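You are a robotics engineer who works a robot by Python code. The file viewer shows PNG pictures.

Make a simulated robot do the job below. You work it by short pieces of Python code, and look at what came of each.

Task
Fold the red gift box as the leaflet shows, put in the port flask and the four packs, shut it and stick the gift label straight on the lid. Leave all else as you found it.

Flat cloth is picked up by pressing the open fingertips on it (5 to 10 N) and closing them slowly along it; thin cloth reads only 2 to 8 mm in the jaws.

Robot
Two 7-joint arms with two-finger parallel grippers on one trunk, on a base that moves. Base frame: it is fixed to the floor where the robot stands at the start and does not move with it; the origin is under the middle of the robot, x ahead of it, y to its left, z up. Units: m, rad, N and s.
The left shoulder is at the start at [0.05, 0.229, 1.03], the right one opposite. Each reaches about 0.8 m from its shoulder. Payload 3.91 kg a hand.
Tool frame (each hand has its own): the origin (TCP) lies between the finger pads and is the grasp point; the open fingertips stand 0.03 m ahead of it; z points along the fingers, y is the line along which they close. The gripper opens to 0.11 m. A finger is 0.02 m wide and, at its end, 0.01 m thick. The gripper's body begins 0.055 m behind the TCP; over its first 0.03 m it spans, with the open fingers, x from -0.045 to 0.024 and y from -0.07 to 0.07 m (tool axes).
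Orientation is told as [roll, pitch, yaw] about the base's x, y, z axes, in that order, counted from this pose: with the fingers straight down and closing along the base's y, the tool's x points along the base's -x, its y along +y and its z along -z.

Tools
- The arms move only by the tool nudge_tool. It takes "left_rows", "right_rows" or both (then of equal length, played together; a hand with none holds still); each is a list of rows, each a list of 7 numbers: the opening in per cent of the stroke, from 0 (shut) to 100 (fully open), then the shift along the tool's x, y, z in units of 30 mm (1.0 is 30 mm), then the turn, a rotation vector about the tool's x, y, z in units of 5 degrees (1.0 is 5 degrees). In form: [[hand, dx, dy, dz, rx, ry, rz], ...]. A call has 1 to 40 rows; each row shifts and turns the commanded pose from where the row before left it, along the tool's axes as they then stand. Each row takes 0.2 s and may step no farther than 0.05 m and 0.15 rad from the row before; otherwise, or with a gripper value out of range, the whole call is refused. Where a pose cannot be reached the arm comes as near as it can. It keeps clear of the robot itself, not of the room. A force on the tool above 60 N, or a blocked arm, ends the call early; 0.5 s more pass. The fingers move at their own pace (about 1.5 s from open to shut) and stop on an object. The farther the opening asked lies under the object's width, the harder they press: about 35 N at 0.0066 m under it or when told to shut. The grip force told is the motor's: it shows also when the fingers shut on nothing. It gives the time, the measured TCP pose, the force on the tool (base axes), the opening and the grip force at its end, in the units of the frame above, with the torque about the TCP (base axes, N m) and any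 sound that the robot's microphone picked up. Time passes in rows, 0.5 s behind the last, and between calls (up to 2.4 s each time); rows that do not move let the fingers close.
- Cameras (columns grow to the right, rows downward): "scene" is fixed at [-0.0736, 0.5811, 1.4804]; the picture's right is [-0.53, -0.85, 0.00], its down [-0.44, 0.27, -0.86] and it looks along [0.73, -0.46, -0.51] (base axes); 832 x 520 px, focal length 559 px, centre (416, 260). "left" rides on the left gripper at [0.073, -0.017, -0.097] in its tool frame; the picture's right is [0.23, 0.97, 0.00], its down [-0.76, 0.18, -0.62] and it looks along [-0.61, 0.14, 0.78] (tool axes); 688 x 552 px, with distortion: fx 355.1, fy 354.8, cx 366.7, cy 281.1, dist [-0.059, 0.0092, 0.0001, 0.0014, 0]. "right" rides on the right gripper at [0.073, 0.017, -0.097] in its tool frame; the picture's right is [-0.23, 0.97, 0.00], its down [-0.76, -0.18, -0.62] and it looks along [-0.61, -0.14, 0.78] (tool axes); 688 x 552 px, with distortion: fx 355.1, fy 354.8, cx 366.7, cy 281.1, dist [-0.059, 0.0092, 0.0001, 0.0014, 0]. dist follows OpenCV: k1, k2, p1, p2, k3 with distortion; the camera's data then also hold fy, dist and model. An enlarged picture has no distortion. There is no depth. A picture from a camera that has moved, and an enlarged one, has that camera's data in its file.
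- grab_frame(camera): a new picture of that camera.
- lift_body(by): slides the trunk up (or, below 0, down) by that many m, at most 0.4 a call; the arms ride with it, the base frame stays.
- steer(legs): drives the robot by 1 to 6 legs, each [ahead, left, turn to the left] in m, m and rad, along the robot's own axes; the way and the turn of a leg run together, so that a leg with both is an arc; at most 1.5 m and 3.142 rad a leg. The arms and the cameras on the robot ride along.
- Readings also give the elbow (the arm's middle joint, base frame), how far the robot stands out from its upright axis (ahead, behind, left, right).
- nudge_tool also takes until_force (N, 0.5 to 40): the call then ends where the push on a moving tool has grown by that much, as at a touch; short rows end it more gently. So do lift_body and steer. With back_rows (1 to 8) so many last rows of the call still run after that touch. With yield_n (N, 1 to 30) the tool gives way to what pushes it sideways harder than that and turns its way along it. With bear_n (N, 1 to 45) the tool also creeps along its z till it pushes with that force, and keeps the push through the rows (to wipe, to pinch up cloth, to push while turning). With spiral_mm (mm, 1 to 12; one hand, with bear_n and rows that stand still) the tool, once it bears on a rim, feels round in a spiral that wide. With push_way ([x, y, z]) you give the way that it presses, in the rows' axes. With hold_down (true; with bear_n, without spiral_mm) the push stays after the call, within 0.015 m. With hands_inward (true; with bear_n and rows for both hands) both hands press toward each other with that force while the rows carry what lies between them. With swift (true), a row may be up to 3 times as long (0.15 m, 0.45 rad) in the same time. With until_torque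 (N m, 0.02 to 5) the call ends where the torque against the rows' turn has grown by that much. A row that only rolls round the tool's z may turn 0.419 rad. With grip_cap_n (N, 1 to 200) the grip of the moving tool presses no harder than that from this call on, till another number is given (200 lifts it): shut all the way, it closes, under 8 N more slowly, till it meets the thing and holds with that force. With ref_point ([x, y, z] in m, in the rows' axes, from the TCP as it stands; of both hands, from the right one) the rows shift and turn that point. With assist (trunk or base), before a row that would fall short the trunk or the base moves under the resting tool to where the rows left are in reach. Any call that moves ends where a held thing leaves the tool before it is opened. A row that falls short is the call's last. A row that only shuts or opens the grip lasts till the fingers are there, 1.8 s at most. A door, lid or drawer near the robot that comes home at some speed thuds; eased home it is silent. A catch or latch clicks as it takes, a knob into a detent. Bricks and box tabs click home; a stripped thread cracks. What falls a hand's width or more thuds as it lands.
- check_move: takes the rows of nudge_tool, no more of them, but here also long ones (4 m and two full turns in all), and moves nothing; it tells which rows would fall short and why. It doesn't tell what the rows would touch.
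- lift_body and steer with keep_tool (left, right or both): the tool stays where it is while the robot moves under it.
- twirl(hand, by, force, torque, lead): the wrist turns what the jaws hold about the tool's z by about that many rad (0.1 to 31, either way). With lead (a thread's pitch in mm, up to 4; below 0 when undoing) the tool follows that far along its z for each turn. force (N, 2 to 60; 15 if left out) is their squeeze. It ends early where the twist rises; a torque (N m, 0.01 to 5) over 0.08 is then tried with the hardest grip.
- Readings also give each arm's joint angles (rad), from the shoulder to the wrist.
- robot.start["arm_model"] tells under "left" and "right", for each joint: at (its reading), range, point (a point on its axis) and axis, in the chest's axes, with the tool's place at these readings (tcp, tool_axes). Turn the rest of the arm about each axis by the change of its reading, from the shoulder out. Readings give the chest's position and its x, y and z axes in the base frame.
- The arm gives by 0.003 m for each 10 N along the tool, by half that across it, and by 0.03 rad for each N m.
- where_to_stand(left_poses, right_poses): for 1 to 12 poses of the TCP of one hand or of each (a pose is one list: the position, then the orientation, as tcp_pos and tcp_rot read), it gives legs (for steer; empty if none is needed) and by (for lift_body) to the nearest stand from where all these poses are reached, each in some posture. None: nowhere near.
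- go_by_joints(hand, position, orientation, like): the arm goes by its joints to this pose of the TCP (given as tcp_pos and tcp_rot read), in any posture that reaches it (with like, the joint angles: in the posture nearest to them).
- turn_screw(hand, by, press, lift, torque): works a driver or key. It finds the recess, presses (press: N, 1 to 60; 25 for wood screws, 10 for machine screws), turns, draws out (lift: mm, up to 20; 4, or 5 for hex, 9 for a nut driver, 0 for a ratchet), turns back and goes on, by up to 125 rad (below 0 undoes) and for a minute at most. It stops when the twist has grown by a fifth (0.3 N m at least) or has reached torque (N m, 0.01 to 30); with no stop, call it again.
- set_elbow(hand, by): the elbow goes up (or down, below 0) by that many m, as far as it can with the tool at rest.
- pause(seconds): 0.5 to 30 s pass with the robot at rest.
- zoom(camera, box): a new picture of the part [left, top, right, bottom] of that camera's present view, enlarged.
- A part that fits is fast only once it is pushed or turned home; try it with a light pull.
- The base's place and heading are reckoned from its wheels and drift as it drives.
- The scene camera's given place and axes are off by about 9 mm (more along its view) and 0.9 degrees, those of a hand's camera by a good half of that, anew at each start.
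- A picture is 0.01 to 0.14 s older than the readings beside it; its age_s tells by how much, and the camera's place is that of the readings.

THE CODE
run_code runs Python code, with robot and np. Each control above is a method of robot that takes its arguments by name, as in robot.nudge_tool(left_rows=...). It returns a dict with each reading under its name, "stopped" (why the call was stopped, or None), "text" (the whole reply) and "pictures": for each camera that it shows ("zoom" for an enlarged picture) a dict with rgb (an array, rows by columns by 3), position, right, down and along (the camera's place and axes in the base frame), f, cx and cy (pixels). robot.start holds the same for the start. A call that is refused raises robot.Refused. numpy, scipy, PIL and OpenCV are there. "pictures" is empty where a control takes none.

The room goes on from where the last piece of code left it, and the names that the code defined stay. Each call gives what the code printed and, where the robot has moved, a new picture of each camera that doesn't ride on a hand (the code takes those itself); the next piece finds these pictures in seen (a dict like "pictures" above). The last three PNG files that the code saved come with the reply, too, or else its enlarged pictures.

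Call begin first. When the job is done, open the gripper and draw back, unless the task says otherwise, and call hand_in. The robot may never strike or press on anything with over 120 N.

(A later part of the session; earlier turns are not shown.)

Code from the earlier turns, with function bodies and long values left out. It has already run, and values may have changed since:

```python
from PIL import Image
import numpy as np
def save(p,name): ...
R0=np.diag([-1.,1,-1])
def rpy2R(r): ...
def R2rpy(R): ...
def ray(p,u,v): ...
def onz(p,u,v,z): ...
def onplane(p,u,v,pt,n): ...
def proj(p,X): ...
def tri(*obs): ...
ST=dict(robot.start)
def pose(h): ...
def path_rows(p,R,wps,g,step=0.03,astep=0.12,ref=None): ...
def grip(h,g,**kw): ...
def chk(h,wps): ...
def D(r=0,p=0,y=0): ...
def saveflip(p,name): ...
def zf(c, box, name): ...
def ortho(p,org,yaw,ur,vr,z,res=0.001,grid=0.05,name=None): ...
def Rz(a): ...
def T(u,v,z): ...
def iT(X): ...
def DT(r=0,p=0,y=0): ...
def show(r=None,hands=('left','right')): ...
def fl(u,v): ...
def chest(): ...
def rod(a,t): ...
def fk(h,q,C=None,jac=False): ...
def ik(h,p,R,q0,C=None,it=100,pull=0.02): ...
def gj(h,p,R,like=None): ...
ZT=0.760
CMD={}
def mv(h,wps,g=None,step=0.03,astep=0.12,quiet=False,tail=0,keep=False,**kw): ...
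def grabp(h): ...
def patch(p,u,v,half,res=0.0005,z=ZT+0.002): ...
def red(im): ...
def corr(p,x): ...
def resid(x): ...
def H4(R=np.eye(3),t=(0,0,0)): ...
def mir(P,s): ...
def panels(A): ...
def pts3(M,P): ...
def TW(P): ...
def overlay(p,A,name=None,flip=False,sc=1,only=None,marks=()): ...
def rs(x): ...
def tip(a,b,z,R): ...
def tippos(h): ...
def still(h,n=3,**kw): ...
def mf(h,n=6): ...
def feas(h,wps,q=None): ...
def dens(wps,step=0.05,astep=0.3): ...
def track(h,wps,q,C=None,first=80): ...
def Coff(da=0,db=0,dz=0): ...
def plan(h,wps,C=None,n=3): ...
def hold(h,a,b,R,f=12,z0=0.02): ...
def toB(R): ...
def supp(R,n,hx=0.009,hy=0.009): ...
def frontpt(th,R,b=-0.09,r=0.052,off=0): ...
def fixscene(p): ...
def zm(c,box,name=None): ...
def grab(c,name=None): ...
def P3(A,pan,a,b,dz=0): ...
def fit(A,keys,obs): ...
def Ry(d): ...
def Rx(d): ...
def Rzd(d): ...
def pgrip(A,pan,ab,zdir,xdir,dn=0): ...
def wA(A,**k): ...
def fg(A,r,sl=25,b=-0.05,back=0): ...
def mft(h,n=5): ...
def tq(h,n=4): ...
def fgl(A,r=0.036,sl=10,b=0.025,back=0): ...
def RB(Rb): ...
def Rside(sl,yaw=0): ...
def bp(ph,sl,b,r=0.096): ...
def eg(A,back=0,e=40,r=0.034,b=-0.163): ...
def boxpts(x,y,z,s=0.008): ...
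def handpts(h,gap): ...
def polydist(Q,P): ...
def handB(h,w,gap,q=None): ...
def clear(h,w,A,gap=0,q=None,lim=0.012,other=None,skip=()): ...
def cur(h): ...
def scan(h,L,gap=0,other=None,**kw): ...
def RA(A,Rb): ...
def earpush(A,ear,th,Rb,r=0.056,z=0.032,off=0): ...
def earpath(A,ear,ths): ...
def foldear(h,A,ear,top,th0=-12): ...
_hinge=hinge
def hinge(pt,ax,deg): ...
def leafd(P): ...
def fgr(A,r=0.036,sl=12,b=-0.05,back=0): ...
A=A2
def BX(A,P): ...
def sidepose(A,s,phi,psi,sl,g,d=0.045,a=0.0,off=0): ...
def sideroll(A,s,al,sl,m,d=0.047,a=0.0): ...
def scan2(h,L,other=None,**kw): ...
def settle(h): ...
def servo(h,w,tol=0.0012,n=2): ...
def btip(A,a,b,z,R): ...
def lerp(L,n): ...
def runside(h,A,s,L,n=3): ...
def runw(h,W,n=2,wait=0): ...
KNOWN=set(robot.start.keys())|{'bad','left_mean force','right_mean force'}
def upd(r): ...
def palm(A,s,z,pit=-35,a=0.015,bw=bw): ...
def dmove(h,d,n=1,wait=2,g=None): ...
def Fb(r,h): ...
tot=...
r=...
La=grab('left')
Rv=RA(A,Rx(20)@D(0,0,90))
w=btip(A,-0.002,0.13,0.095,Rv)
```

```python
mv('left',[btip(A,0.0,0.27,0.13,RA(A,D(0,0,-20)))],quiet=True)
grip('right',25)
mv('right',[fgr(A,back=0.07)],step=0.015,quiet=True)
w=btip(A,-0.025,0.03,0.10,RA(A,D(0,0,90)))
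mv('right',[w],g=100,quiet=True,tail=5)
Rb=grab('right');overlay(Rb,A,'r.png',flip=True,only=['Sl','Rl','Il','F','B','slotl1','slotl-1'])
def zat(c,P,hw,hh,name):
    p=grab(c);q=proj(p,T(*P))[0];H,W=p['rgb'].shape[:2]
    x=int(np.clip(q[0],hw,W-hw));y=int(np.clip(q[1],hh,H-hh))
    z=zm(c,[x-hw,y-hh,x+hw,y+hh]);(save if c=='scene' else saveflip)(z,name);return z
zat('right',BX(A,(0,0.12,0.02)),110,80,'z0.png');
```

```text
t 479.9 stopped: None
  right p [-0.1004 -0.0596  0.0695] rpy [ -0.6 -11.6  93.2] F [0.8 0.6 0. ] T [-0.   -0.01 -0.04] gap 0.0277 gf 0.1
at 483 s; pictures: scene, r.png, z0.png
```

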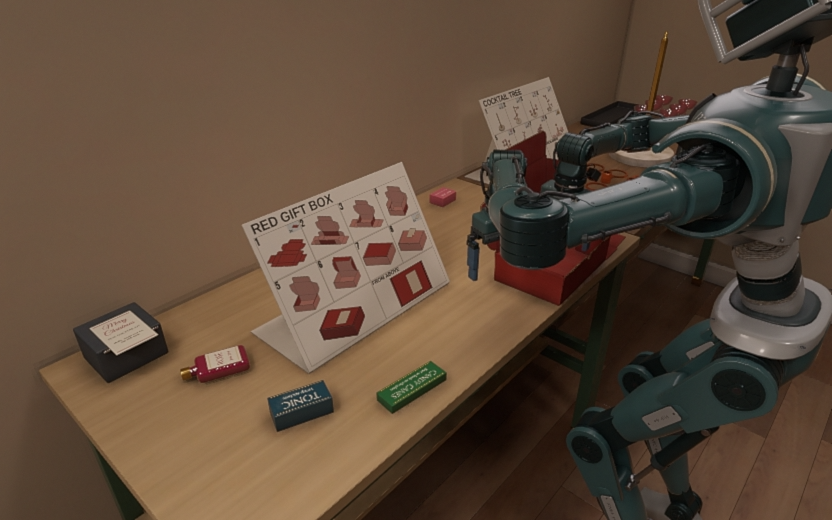

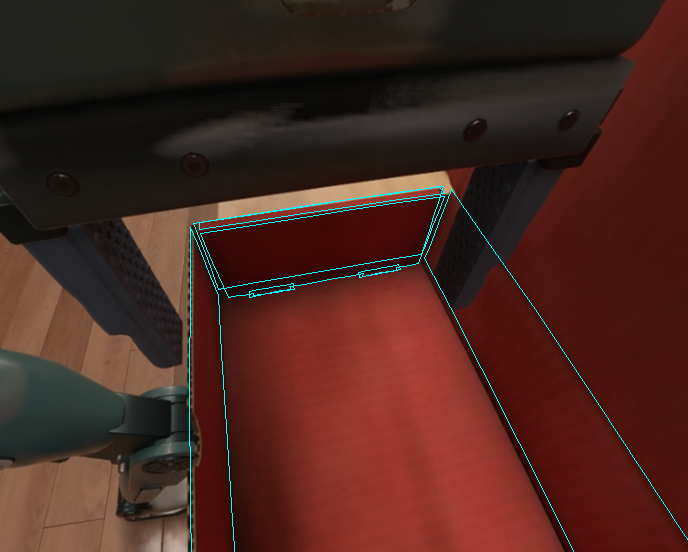

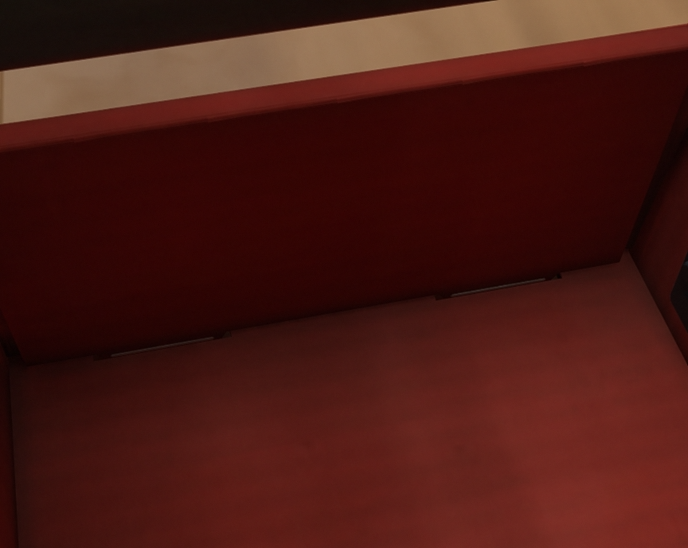

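```python
def bright(p,name,gam=0.5,flip=True):
    a=(255*(np.asarray(p['rgb'])/255.)**gam).astype(np.uint8)
    Image.fromarray(a[::-1,::-1] if flip else a).save(name)
mv('right',[btip(A,-0.03,0.035,0.055,RA(A,Rx(15)@D(0,0,90)))],g=45,quiet=True,tail=6)
Rb=grab('right','r.png')
z=zat('right',BX(A,(-0.045,0.12,0.003)),55,44,'z0.png');bright(z,'z0.png')
z=zat('right',BX(A,(-0.08,0.122,0.06)),70,56,'z1.png');bright(z,'z1.png')
```

```text
at 485 s; pictures: scene, r.png, z0.png, z1.png
```

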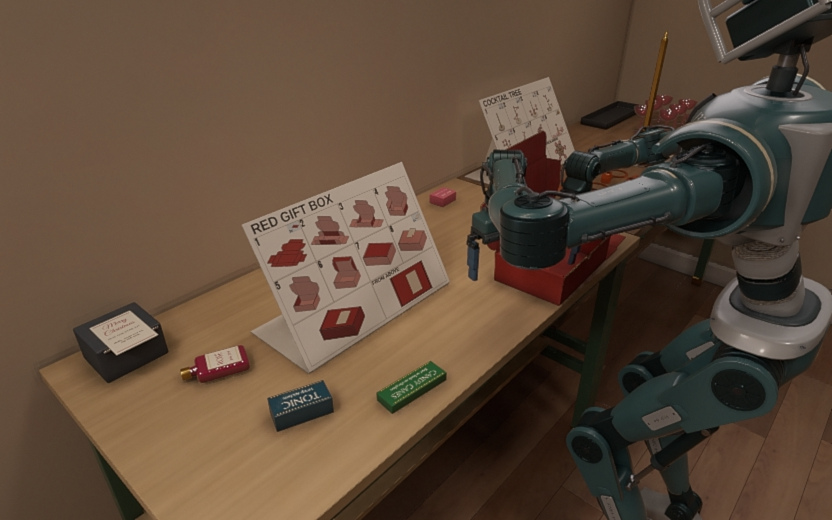

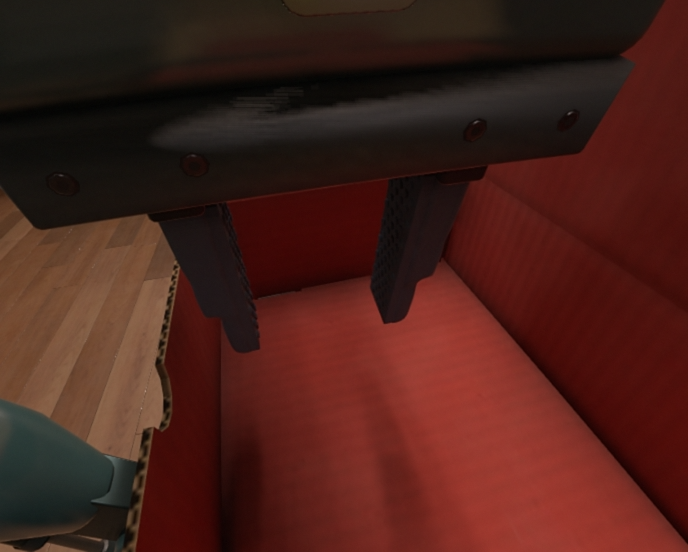

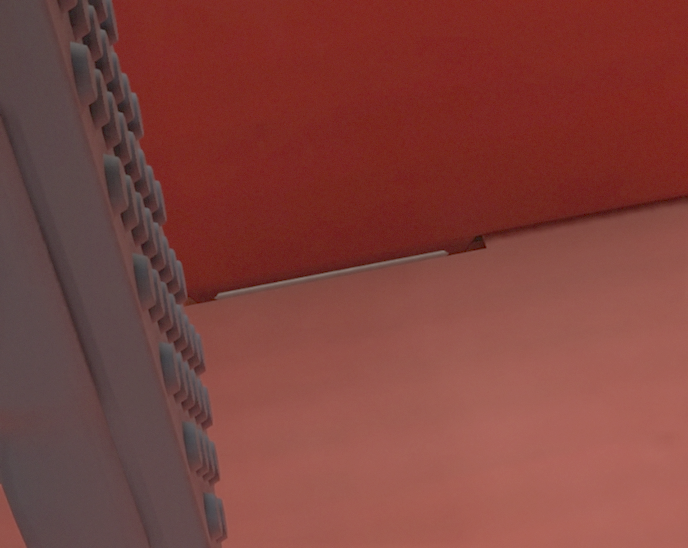

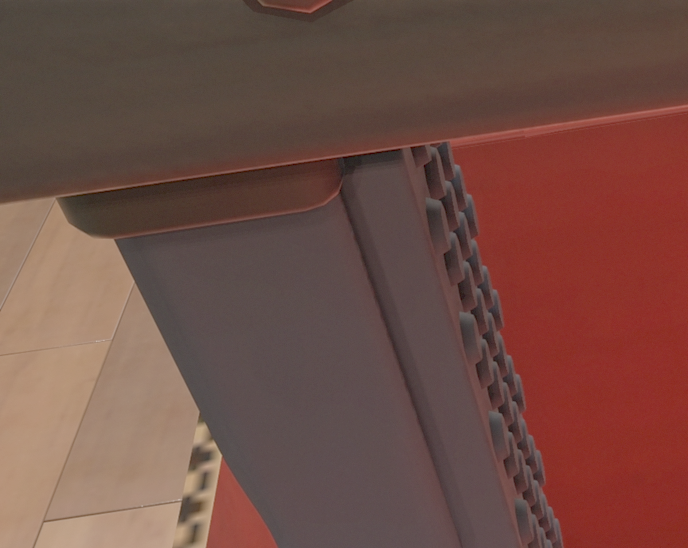

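```python
A.update(EBl=90,EFl=90,F=90,B=89)
mv('right',[btip(A,-0.03,0.0,0.11,RA(A,D(0,0,90))),btip(A,-0.02,-0.2,0.12,RA(A,D(10,0,0)))],g=100,quiet=True,tail=2)
Rb=grab('right');overlay(Rb,A,'r.png',flip=True)
def fgl2(A,back=0): return fgl(A,0.036,12,0.05,back)
mv('left',[btip(A,-0.06,0.16,0.12,RA(A,D(0,0,-60))),fgl2(A,0.07)],g=25,quiet=True,tail=2)
servo('left',fgl2(A,0.07))
La=grab('left');overlay(La,A,'l.png',flip=True);
```

```text
at 493 s; pictures: scene, r.png, l.png
```

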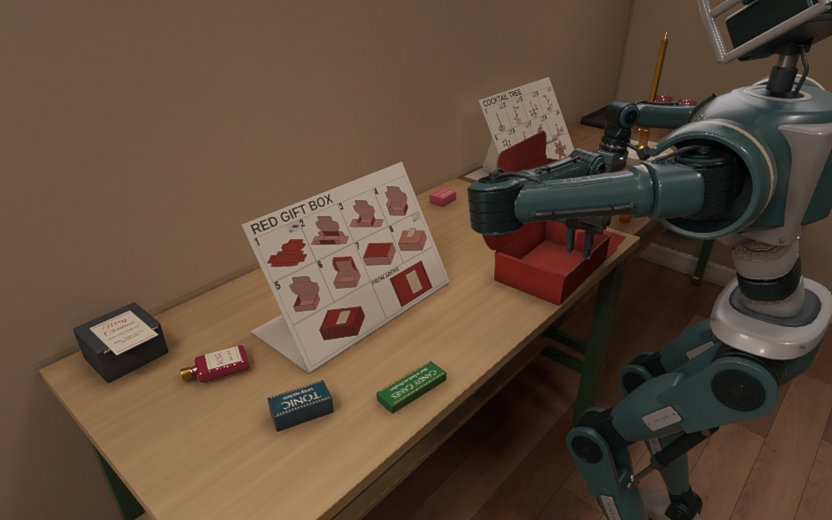

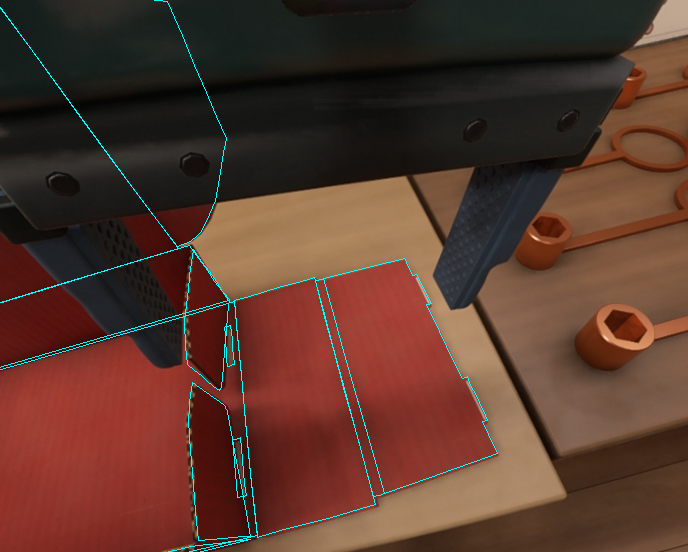

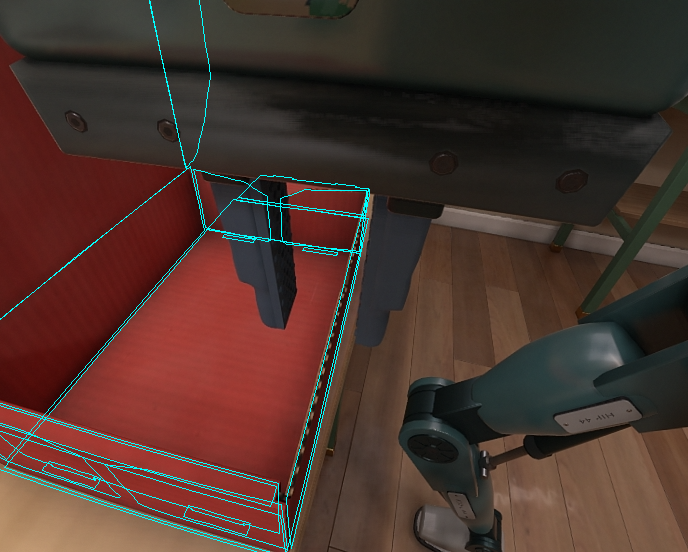

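```python
def hinge(pt,ax,deg):
    pt=np.array(pt,float);pt[2]=0.003 if abs(ax[1])>0.5 else 0.0015;return _hinge(pt,ax,deg)
def sideroll(A,s,al,sl,m,d=0.047,a=0.0):
    n_='l' if s>0 else 'r'
    B=wA(A,**{'S'+n_:90,'R'+n_:(90+al)/2,'I'+n_:(90+al)/2})
    PN=panels(B);P=np.linalg.inv(PN['floor'][0])@PN['I'+n_][0]@np.array([a,s*(0.2075+d),0,1])
    x=0.129-s*P[1];g=(x+0.0015+m)/np.cos(np.radians(sl))
    return sidepose(A,s,90,90+al,sl,g,d,a)
print(iT(onz(Rb,*fl(621,327),ZT+0.03)),iT(onz(Rb,*fl(548,228),ZT+0.03)))
mv('left',[fgl2(A)],step=0.015,quiet=True,keep=True)
grip('left',0)
A2=wA(A,a=-0.012,b=0.075,yaw=0)
mv('left',[fgl2(A2)],step=0.008,astep=0.02,keep=True);A=A2
R50=RA(A,Rx(50)@R0)
mv('right',[btip(A,-0.01,-0.27,0.11,RA(A,Rx(30)@R0)),btip(A,-0.01,-0.30,0.07,R50),btip(A,-0.01,-0.30,0.035,R50)],g=0,quiet=True)
servo('right',btip(A,-0.01,-0.30,0.035,R50))
Rb=grab('right');overlay(Rb,A,'r0.png',flip=True)
mv('left',[fgl2(wA(A,z=0.075))],step=0.01,keep=True)
Rb=grab('right');overlay(Rb,wA(A,z=0.075),'r.png',flip=True);
```

```text
[-0.0363 -0.3745  0.03  ] [ 0.048  -0.3755  0.03  ]
t 495.5 stopped: None
  left p [-0.1051  0.0548  0.0685] rpy [ -0.  -12.1 -87. ] F [-0.2  0.2  0.6] T [-0.01 -0.06  0.01] gap 0.0026 gf 34.9
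t 498.0 stopped: None
  left p [-0.0965  0.1332  0.0692] rpy [  0.2 -12.1 -90.3] F [-0.6 -1.   0.5] T [ 0.09 -0.02 -0.02] gap 0.0026 gf 34.6
t 503.4 stopped: None
  left p [-0.0971  0.1331  0.1435] rpy [ -0.3 -12.  -90.2] F [ 0.7 -0.2 -0.5] T [ 0.06  0.11 -0.03] gap 0.0026 gf 35.1
at 503 s; pictures: scene, r0.png, r.png
```

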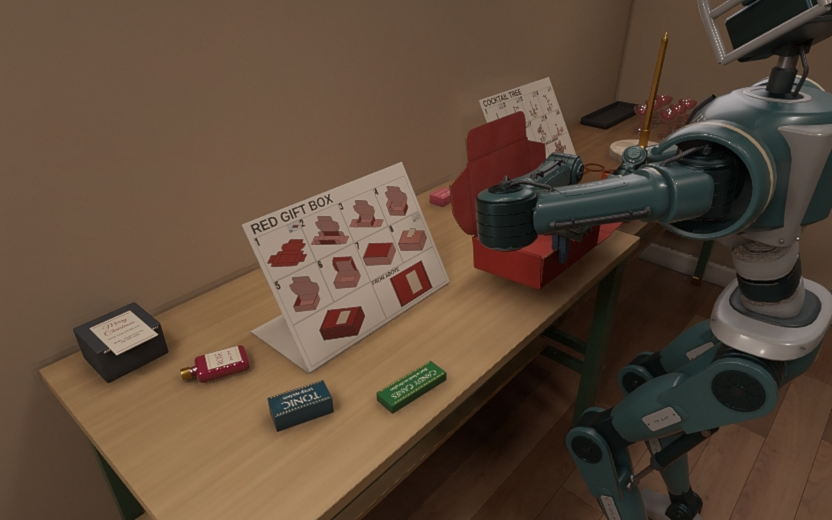

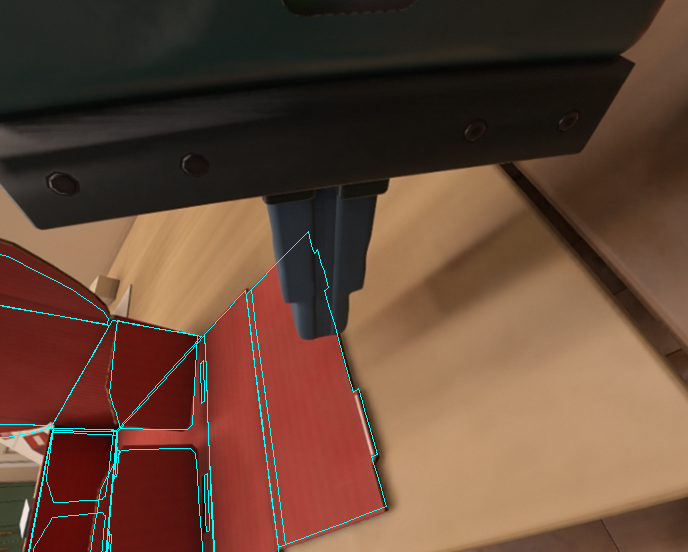

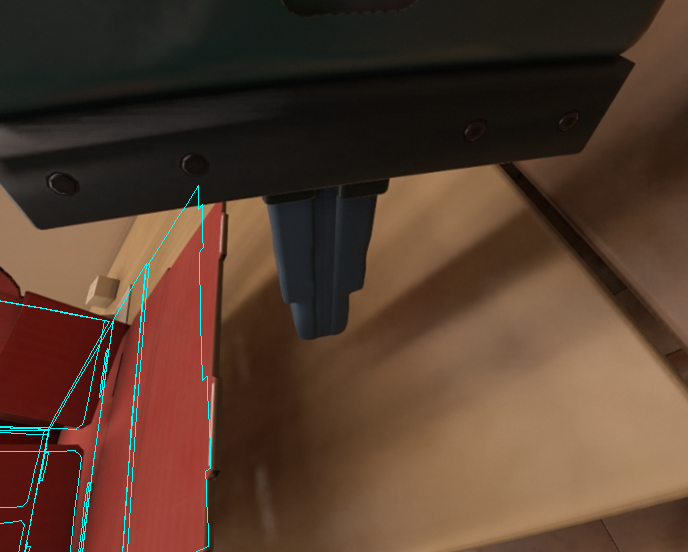

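```python
mv('right',[btip(A,-0.005,-0.29,0.025,R50),btip(A,-0.005,-0.256,0.023,R50)],step=0.008,keep=True)
w,B=sidepose(A,-1,15,22,50,0,a=-0.005)
mv('right',[w],step=0.008,keep=True)
mv('left',[fgl2(A)],step=0.008,keep=True)
show()
B,r=runside('right',A,-1,[(15,22,50,0),(22,30,50,0),(35,38,50,0)],2)
Rb=grab('right');overlay(Rb,B,'r0.png',flip=True,only=['Sr','Rr','Ir','F','EBr','EFr'])
B,r=runside('right',A,-1,[(35,38,50,0),(50,40,50,0),(65,40,46,0)],2)
B,r=runside('right',A,-1,[(65,40,46,0),(83,42,38,0)],3)
Rb=grab('right');overlay(Rb,B,'r.png',flip=True,only=['Sr','Rr','Ir','F']);zm('scene',[450,190,650,320],'z.png');
```

```text
t 505.2 stopped: None
  right p [-0.0172 -0.2039  0.0398] rpy [50.1  0.2  0.2] F [ 1.1  0.5 -0.2] T [-0.02 -0.    0.03] gap 0.0 gf 25.3
t 506.3 stopped: None
  right p [-0.0178 -0.1958  0.0609] rpy [50.1  0.1  0.1] F [-0.4 -1.5 -0.1] T [0.05 0.02 0.01] gap 0.0 gf 25.8
t 508.6 stopped: None
  left p [-0.0965  0.1331  0.071 ] rpy [  0.4 -12.1 -90.1] F [1.5 0.2 1. ] T [-0.15 -0.26  0.24] gap 0.0026 gf 34.9
t 508.6 stopped: None
  left p [-0.0965  0.1331  0.071 ] rpy [  0.4 -12.1 -90.1] F [1.5 0.2 1. ] T [-0.15 -0.26  0.24] gap 0.0026 gf 34.9
  right p [-0.0181 -0.1961  0.0606] rpy [50.1  0.2  0.1] F [ 0.1 -1.9 -0.9] T [-0.01  0.01  0.02] gap 0.0 gf 25.6
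(35, 38, 50, 0) right (array([ 0.1, -1.7,  0.7]), array([-0.01,  0.03,  0.01])) left (array([0.2, 1.9, 0.5]), array([-0.17, -0.16,  0.26]))
(65, 40, 46, 0) right (array([ 0. , -1.1,  0.9]), array([0.03, 0.03, 0.  ])) left (array([0.1, 1.4, 0.1]), array([-0.13, -0.15,  0.18]))
(83, 42, 38, 0) right (array([ 1.4, -2.7, -0.6]), array([-0.04, -0.03, -0.01])) left (array([-1. ,  3. ,  0.2]), array([-0.24, -0.13,  0.02]))
at 522 s; pictures: scene, r0.png, r.png, z.png
```

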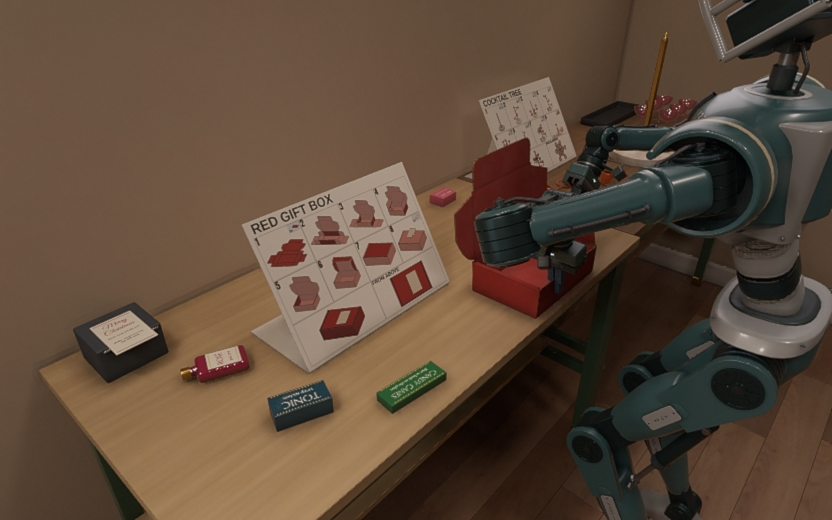

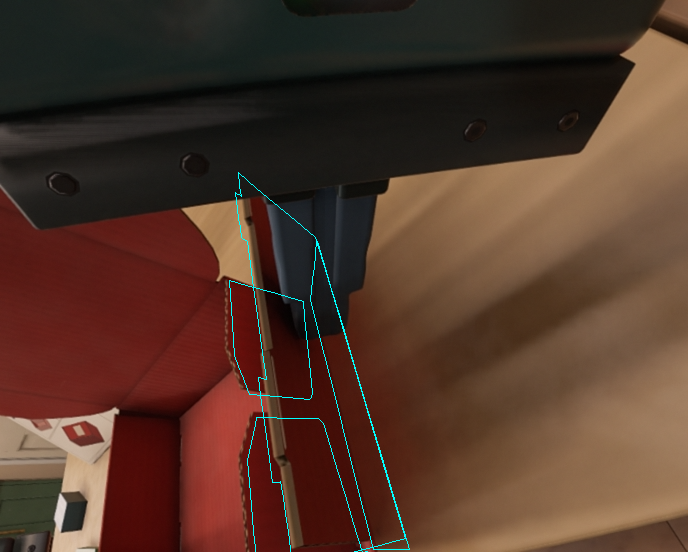

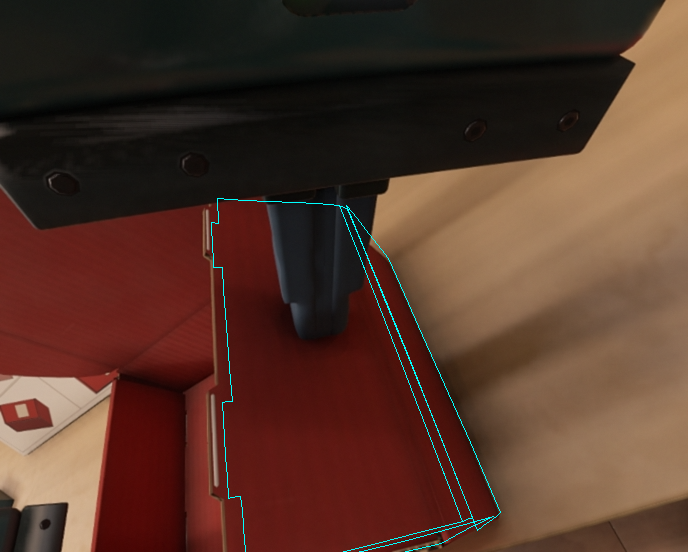

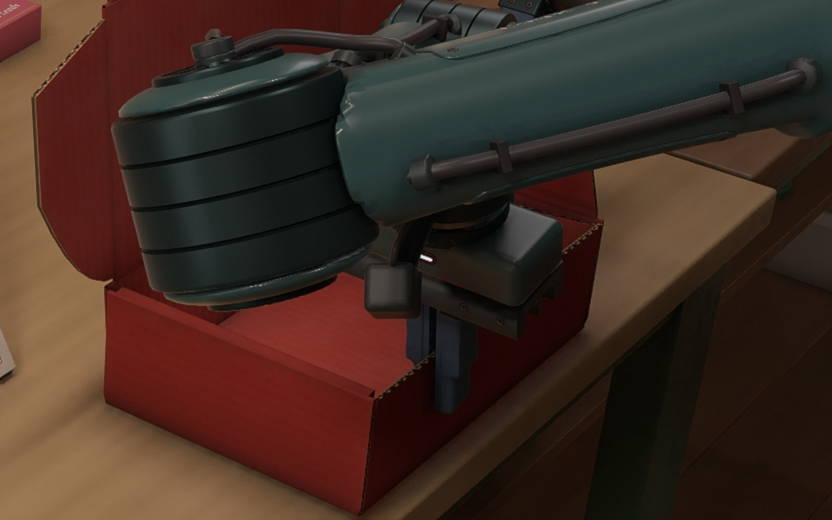

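```python
B,r=runside('right',A,-1,[(83,42,38,0),(89,48,26,0)],3)
B,r=runw('right',[sidepose(A,-1,89,48,26,g) for g in(0.012,0.024,0.036,0.048,0.059)],n=1)
B,r=runw('right',[sideroll(A,-1,*x) for x in [(-33,26,0.015),(-25,26,0.012),(-17,25,0.010),(-10,24,0.008),(-2,22,0.005),(5,20,0.003)]])
Rb=grab('right');overlay(Rb,B,'r0.png',flip=True,only=['Sr','Rr','Ir','F']);zm('scene',[450,190,650,320],'z.png');
```

```text
(89, 48, 26, 0) right (array([ 0.9, -4.3,  0.1]), array([-0.11,  0.01,  0.03])) left (array([-0.9,  4.2,  0.3]), array([-0.22, -0.11,  0.19]))
right (array([-0.2, -0.6,  2.3]), array([ 0.1 ,  0.  , -0.01])) gap 0.0592 0.0 left (array([ 0.3,  1.1, -1. ]), array([-0.05, -0.12,  0.21])) []
right (array([-0.4,  0.7,  2.2]), array([0.11, 0.03, 0.01])) gap 0.0603 0.2 left (array([ 0.3, -0.4, -0.5]), array([-0.1 , -0.11,  0.11])) []
at 538 s; pictures: scene, r0.png, z.png
```

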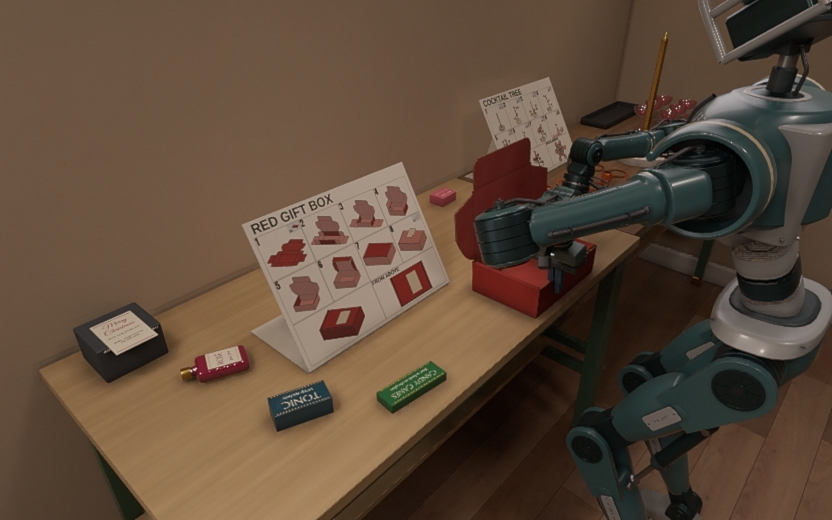

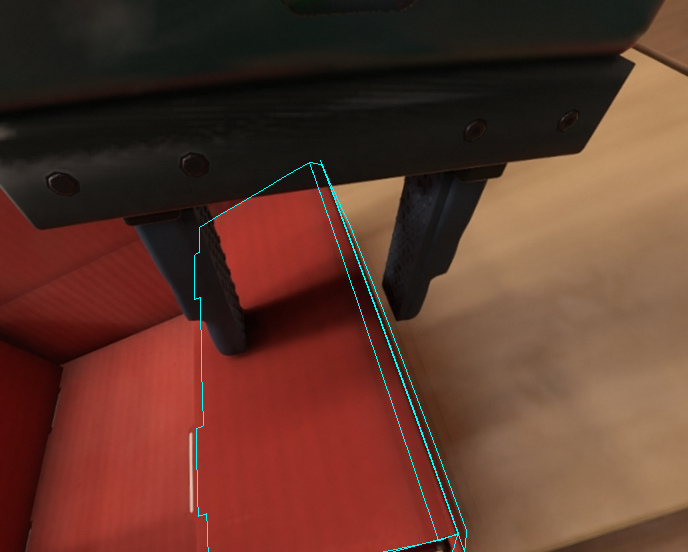

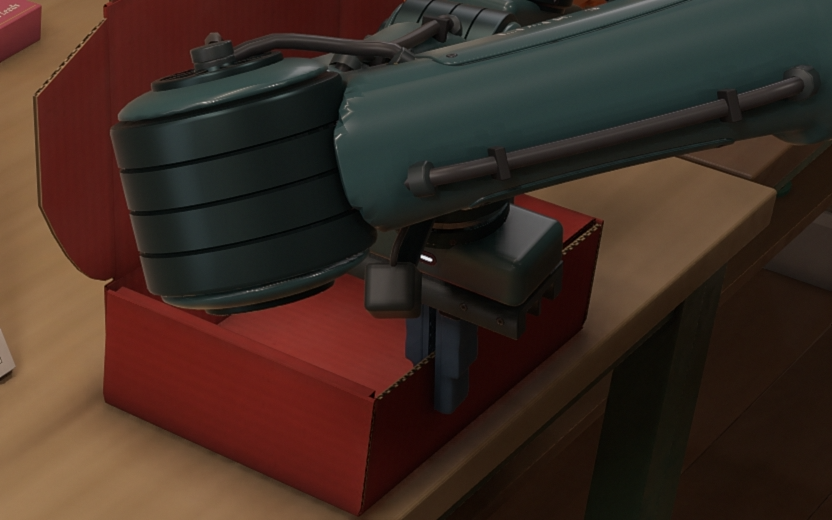

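```python
A1=wA(A,b=A['b']+0.001)
B,r=runw('right',[sideroll(A1,-1,*x) for x in [(20,15,0.002),(30,12,0.001),(38,9,0.001)]],n=3)
B,r=runw('right',[sideroll(A1,-1,*x) for x in [(45,7,0.001),(52,4,0.001),(58,2,0.001)]],n=2)
B,r=runw('right',[sideroll(A1,-1,*x) for x in [(64,0,0.001),(70,0,0.001)]],n=2)
for al in (75,80,85,90):
    B,r=runw('right',[sideroll(A1,-1,al,0,0.0)],n=1,wait=2)
Rb=grab('right');overlay(Rb,B,'r0.png',flip=True,only=['Sr','Rr','Ir','F']);za=zf('right',[270,380,490,552],'z0.png');show()
```

```text
right (array([0.4, 0.6, 2.4]), array([ 0.07, -0.01, -0.01])) gap 0.0473 1.6 left (array([-0.1,  0.1, -0.4]), array([ 0.08, -0.09,  0.04])) []
right (array([-0.8,  2.4,  1. ]), array([ 0.08, -0.  , -0.03])) gap 0.0357 0.6 left (array([ 0.6, -2.4, -0.2]), array([ 0.04, -0.08, -0.04])) []
right (array([-0.6,  1.1,  1.6]), array([ 0.06,  0.  , -0.02])) gap 0.027 1.0 left (array([ 0.5, -1.2, -0.4]), array([ 0.09, -0.1 , -0.04])) []
right (array([-1.5, -0.9,  5. ]), array([ 0.18, -0.04, -0.04])) gap 0.0232 4.3 left (array([ 0.4, -0.1, -1.4]), array([ 0.05, -0.11,  0.01])) []
right (array([1.1, 1.6, 6. ]), array([0.47, 0.03, 0.01])) gap 0.0205 14.4 left (array([-0.3, -0.5, -3.4]), array([-0.01, -0.12, -0.01])) []
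right (array([-1.2,  2.7, 10.3]), array([ 0.67,  0.05, -0.05])) gap 0.0185 20.7 left (array([ 0.1, -1.2, -4. ]), array([ 0.09, -0.12, -0.01])) []
right (array([-0. ,  3.9, 11.8]), array([ 0.73, -0.06, -0.03])) gap 0.0168 31.4 left (array([ 0.2, -1.7, -4.5]), array([ 0.07, -0.16,  0.  ])) []
t 562.9 stopped: None
  left p [-0.0982  0.1326  0.0691] rpy [  0.1 -11.9 -90.1] F [ 0.3 -1.8 -5.3] T [ 0.07 -0.16  0.  ] gap 0.0026 gf 34.8
  right p [-0.0126 -0.0474  0.0618] rpy [ 1.5 -0.1 -0.1] F [-0.2  3.8 11.2] T [ 0.78 -0.05 -0.02] gap 0.0166 gf 31.0
at 563 s; pictures: scene, r0.png, z0.png
```

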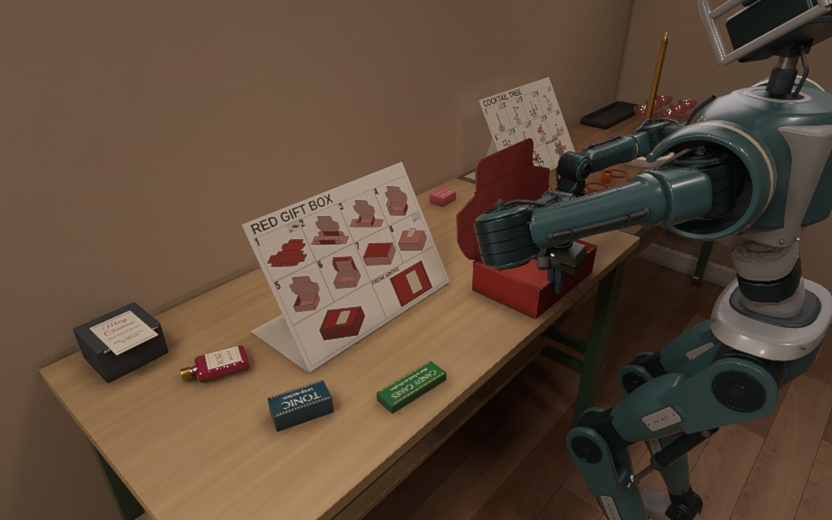

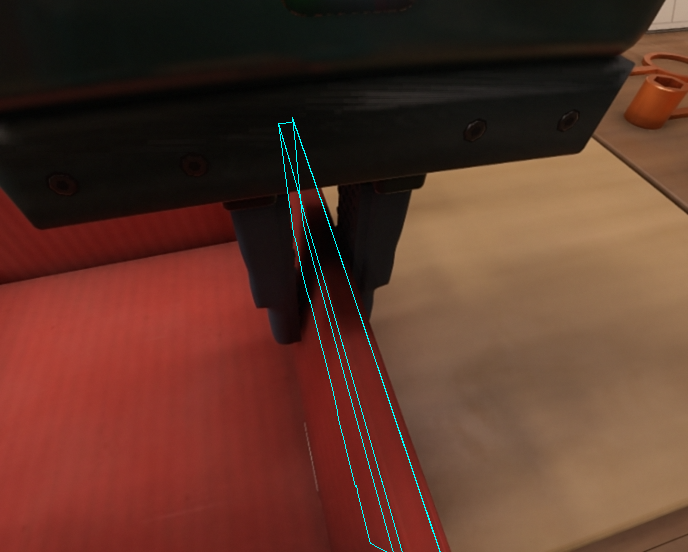

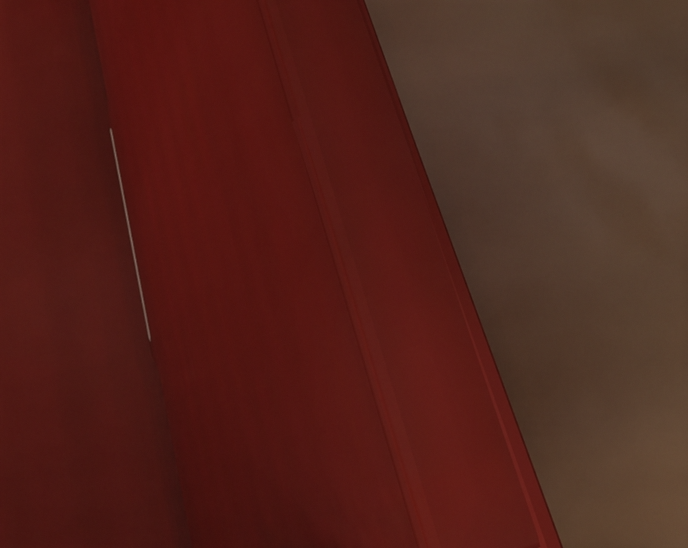

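```python
for i in range(7):
    r=dmove('right',(0,0.0003,0.0012),wait=3)
    F=Fb(r,'right');print(i,tippos('right'),F,r['right_finger_gap'],r['right_finger_force'],Fb(r,'left'))
    if r['right_finger_gap']<0.0115 or F[2]<-6: break
Rb=grab('right');overlay(Rb,B,'r0.png',flip=True,only=['Sr','Rr','Ir','F']);za=zf('right',[270,380,490,552],'z0.png')
```

```text
0 [-0.0126 -0.0469  0.032 ] [0.8 4.6 8.4] 0.0165 30.1 [ 0.1 -2.6 -4.3]
1 [-0.0124 -0.047   0.0322] [-0.3  3.9  6.1] 0.0164 29.7 [ 0.3 -3.1 -3.1]
2 [-0.0108 -0.0462  0.0314] [-1.6  2.8  4.2] 0.0158 29.0 [ 1.1 -2.4 -2.6]
3 [-0.0108 -0.046   0.0314] [-0.8  1.7  4.2] 0.0157 28.8 [ 1.2 -2.3 -2.2]
4 [-0.0118 -0.047   0.0328] [-0.3  1.7  1.4] 0.015 25.2 [ 0.6 -1.5 -1.1]
5 [-0.0122 -0.0479  0.033 ] [0.1 1.8 0.9] 0.0144 19.7 [ 0.7 -1.3 -0.3]
6 [-0.0108 -0.0483  0.0343] [-0.6  1.5 -0. ] 0.0142 18.4 [ 0.1 -1.3  0.5]
at 569 s; pictures: scene, r0.png, z0.png
```

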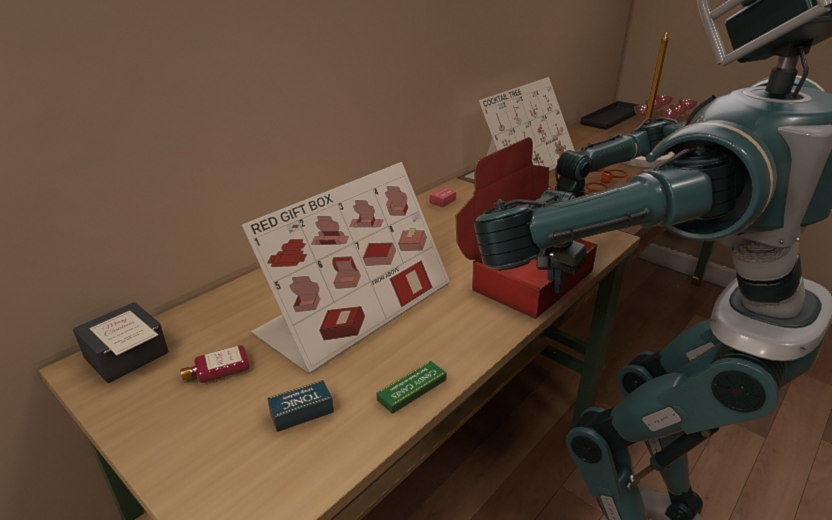

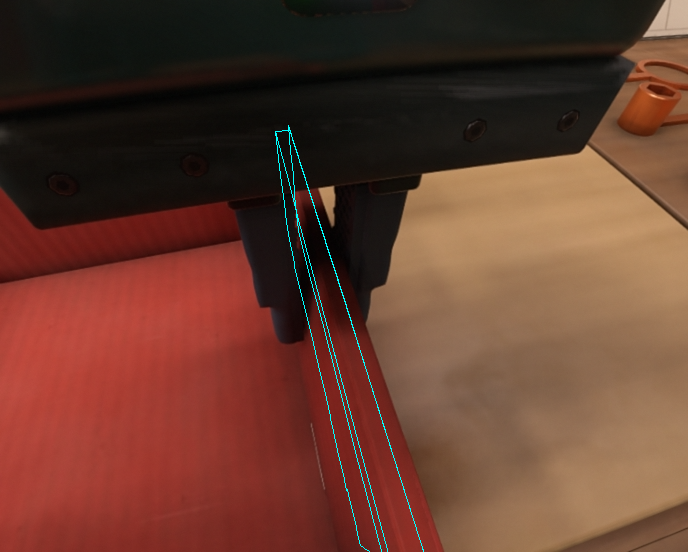

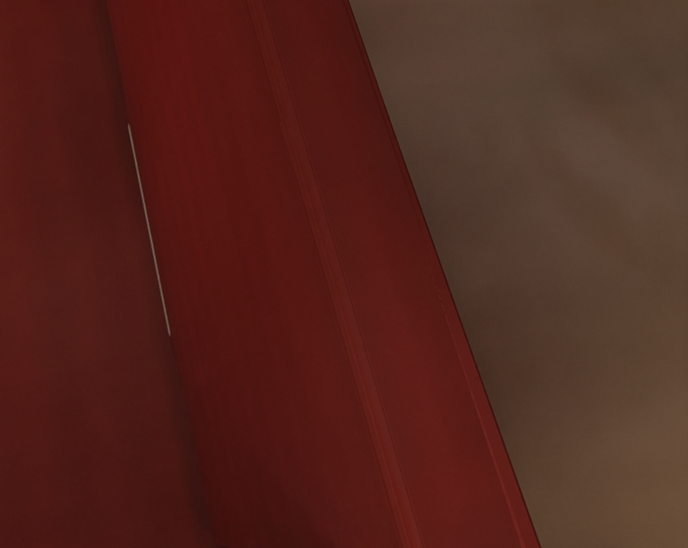

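```python
r=dmove('right',(0,-0.0005,0.0005),wait=4,g=0.0065/0.0011)
print(tippos('right'),Fb(r,'right'),r['right_finger_gap'],r['right_finger_force'],Fb(r,'left'))
r=still('right',4);print(tippos('right'),Fb(r,'right'),r['right_finger_gap'],r['right_finger_force'],Fb(r,'left'))
Rb=grab('right');overlay(Rb,B,'r0.png',flip=True,only=['Sr','Rr','Ir','F']);za=zf('right',[270,380,490,552],'z0.png')
```

```text
[-0.0115 -0.0497  0.0346] [ 0.7 -2.2 -1.6] 0.0086 21.6 [-0.6  2.3  0.7]
[-0.0115 -0.0497  0.0346] [ 1.  -2.3 -1.8] 0.0086 21.2 [-0.7  2.3  0.6]
at 572 s; pictures: scene, r0.png, z0.png
```

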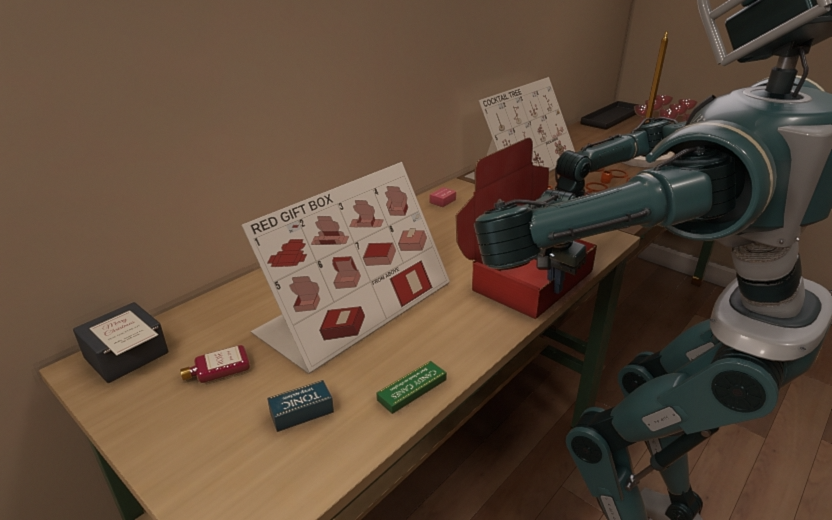

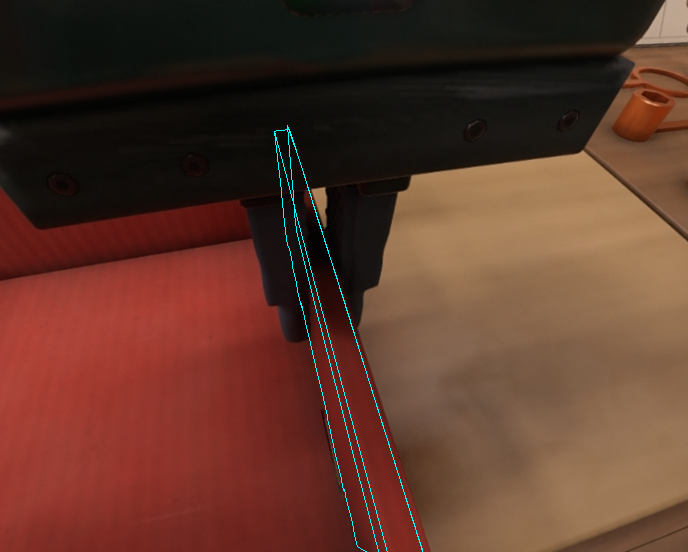

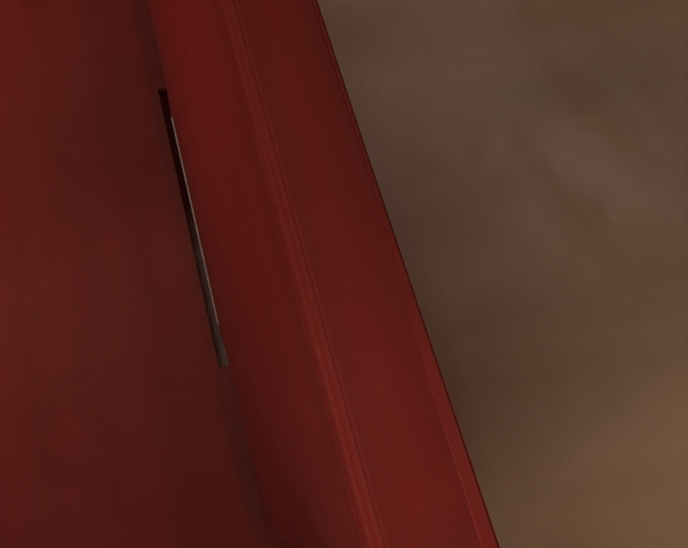

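```python
grip('right',0.0125/0.0011)
r=dmove('right',(0,-0.0005,-0.001),wait=3);CMD['right']=None
print(tippos('right'),Fb(r,'right'),r['right_finger_gap'],r['right_finger_force'])
za=zf('right',[270,380,490,552],'z0.png')
bwr=0.1245
scan('right',[(palm(A,-1,z,p,0.02,bwr),A) for z,p in((0.035,-20),(0.022,-35))],gap=0.013,other=cur('left'),lim=0.002)
mv('right',[palm(A,-1,0.035,-10,0.005,bwr),palm(A,-1,0.036,-35,0.02,bwr)],step=0.005,astep=0.05)
grip('right',0.0092/0.0011)
r=mv('right',[palm(A,-1,0.012,-35,0.02,bwr)],step=0.002,keep=True,until_force=9)
tot=0
for i in range(12):
    r=dmove('right',(0,0,-0.0013),wait=3);tot+=0.0013
    F=Fb(r,'right');p,R=pose('right');pe=iT(p+R@np.array([0.024,0,-0.055]))
    print(i,pe,F,r['right_finger_gap'],r['right_finger_force'],Fb(r,'left'))
    if F[2]>26 or 'click' in r['text']: break
```

```text
t 572.1 stopped: None
  right p [-0.0109 -0.0471  0.0641] rpy [-0.2  0.  -0. ] F [ 0.1 -1.3 -0.8] T [-0.01 -0.01  0.01] gap 0.013 gf 0.1
[-0.011  -0.0473  0.0342] [ 0.5 -0.6 -0. ] 0.0129 0.3
  e0.000 m0.51 [ 0.008 -0.05   0.035] ['finger-EBr:-1']
  e0.000 m0.44 [ 0.008 -0.05   0.022] ['finger-EBr:-1', 'finger-EFr:-1']
t 576.1 stopped: None
  right p [-0.0105 -0.0514  0.06  ] rpy [  0.5 -35.   -0. ] F [-0.9  1.9 -0.1] T [0.08 0.06 0.  ] gap 0.013 gf 0.9
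t 576.6 stopped: None
  right p [-0.0109 -0.0509  0.0601] rpy [  0.7 -35.   -0. ] F [-1.2  3.6 -1.1] T [ 0.04  0.03 -0.02] gap 0.0102 gf 1.6
t 578.7 stopped: stopped in row 8 (right hand): the force on the tool changed by as much as was asked; the commanded pose now lies on the row's line, as far along as the tool got
  right p [-0.0099 -0.0511  0.0528] rpy [  0.6 -35.1  -0.6] F [0.5 1.1 0.1] T [ 0.01  0.01 -0.03] gap 0.0099 gf 5.7
  ## stopped in row 8 (right hand): the force on the tool changed by as much as was asked; the commanded pose now lies on the row's line, as far along as the tool got
0 [-0.061  -0.0518  0.0839] [-0.8  2.3  1.9] 0.01 5.6 [ 0.1 -2.  -0.5]
1 [-0.0612 -0.0526  0.0844] [0.4 1.6 5.6] 0.01 5.3 [ 0.6 -1.9 -1.2]
2 [-0.0612 -0.0526  0.0838] [0.3 1.2 6.9] 0.01 6.0 [ 0.6 -2.2 -1.1]
3 [-0.0611 -0.0516  0.0824] [0.5 1.3 7.1] 0.01 5.7 [ 0.4 -2.2 -1.6]
4 [-0.0601 -0.051   0.0806] [-1.1 -0.4  7.8] 0.01 6.6 [ 0.4 -1.5 -1.7]
5 [-0.0606 -0.0518  0.0794] [-0.7 -0.8  7.3] 0.01 5.8 [ 0.3 -1.5 -1.4]
6 [-0.0608 -0.0508  0.0786] [-0.9 -1.2  8.2] 0.0099 5.9 [ 0.3 -1.1 -1.4]
7 [-0.0612 -0.0513  0.0775] [ 0.3 -0.7 11.2] 0.01 5.8 [ 0.3 -1.2 -1.5]
8 [-0.0612 -0.0514  0.0773] [-1.3 -1.9 12.7] 0.0099 6.2 [ 1.1 -1.2 -1.9]
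9 [-0.0612 -0.0514  0.0772] [-2.6 -1.1 12.8] 0.0099 5.8 [ 0.8 -1.3 -1.5]
10 [-0.0597 -0.0512  0.0762] [-4.  -3.2 17.2] 0.0099 5.2 [ 1.  -1.  -1.9]
11 [-0.0598 -0.051   0.0757] [-3.1 -5.7 20.2] 0.0099 5.8 [ 0.6 -0.7 -1.8]
at 590 s; pictures: scene, z0.png
```

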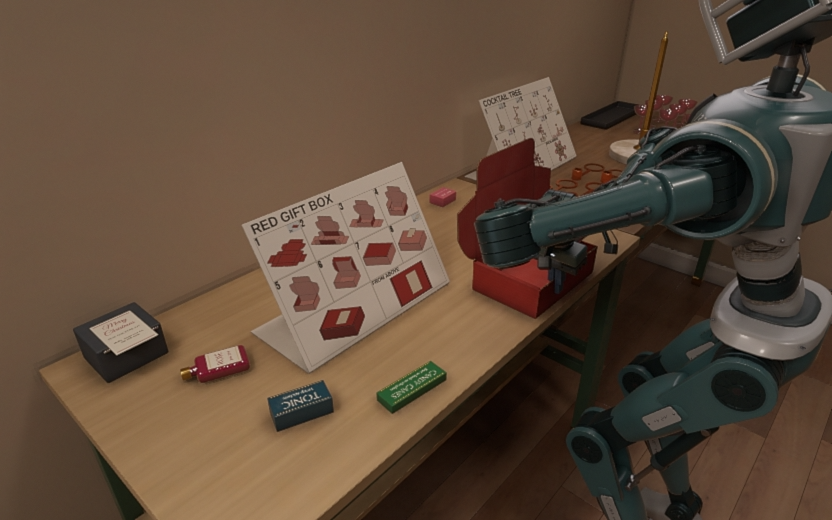

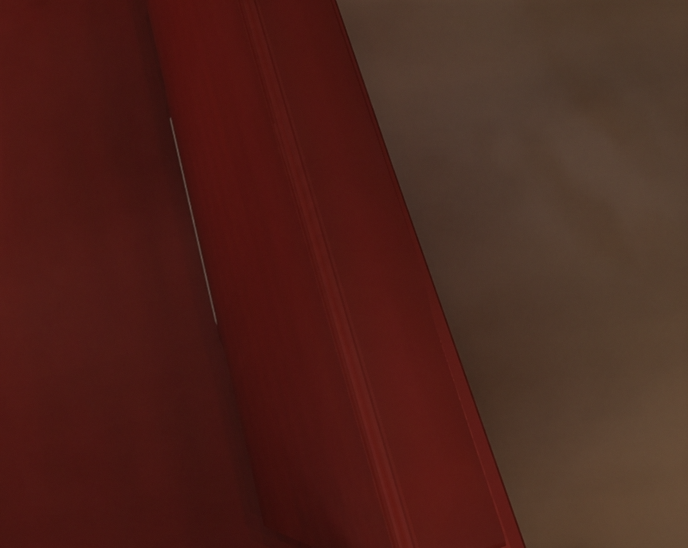

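```python
r=dmove('right',(0,-0.0007,0.003),wait=3);tot-=0.003
r=dmove('right',(0,0,0),wait=4,g=0.006/0.0011)
def rep(r):
    F=Fb(r,'right');p,R=pose('right');pe=iT(p+R@np.array([0.024,0,-0.055]));print(pe,F,r['right_finger_gap'],r['right_finger_force'],Fb(r,'left'));return F
rep(r)
r=dmove('right',(0,0,0),wait=4,g=0.0085/0.0011);rep(r)
for i in range(9):
    r=dmove('right',(0,0,-0.0013),wait=3);tot+=0.0013
    F=rep(r)
    if F[2]>28 or 'click' in r['text']: break
```

```text
[-0.0609 -0.0519  0.0765] [-2.9 -2.7 14. ] 0.0091 18.3 [-0.  -0.7 -2. ]
[-0.0607 -0.0519  0.0771] [0.3 0.2 2.3] 0.0094 5.1 [-0.6  0.1 -1.1]
  SOUND 594.3 heard: click, click
[-0.0609 -0.052   0.0762] [ 0.2  0.1 12. ] 0.0095 5.3 [-0.2  0.4 -0.4]
at 594 s; pictures: scene
```

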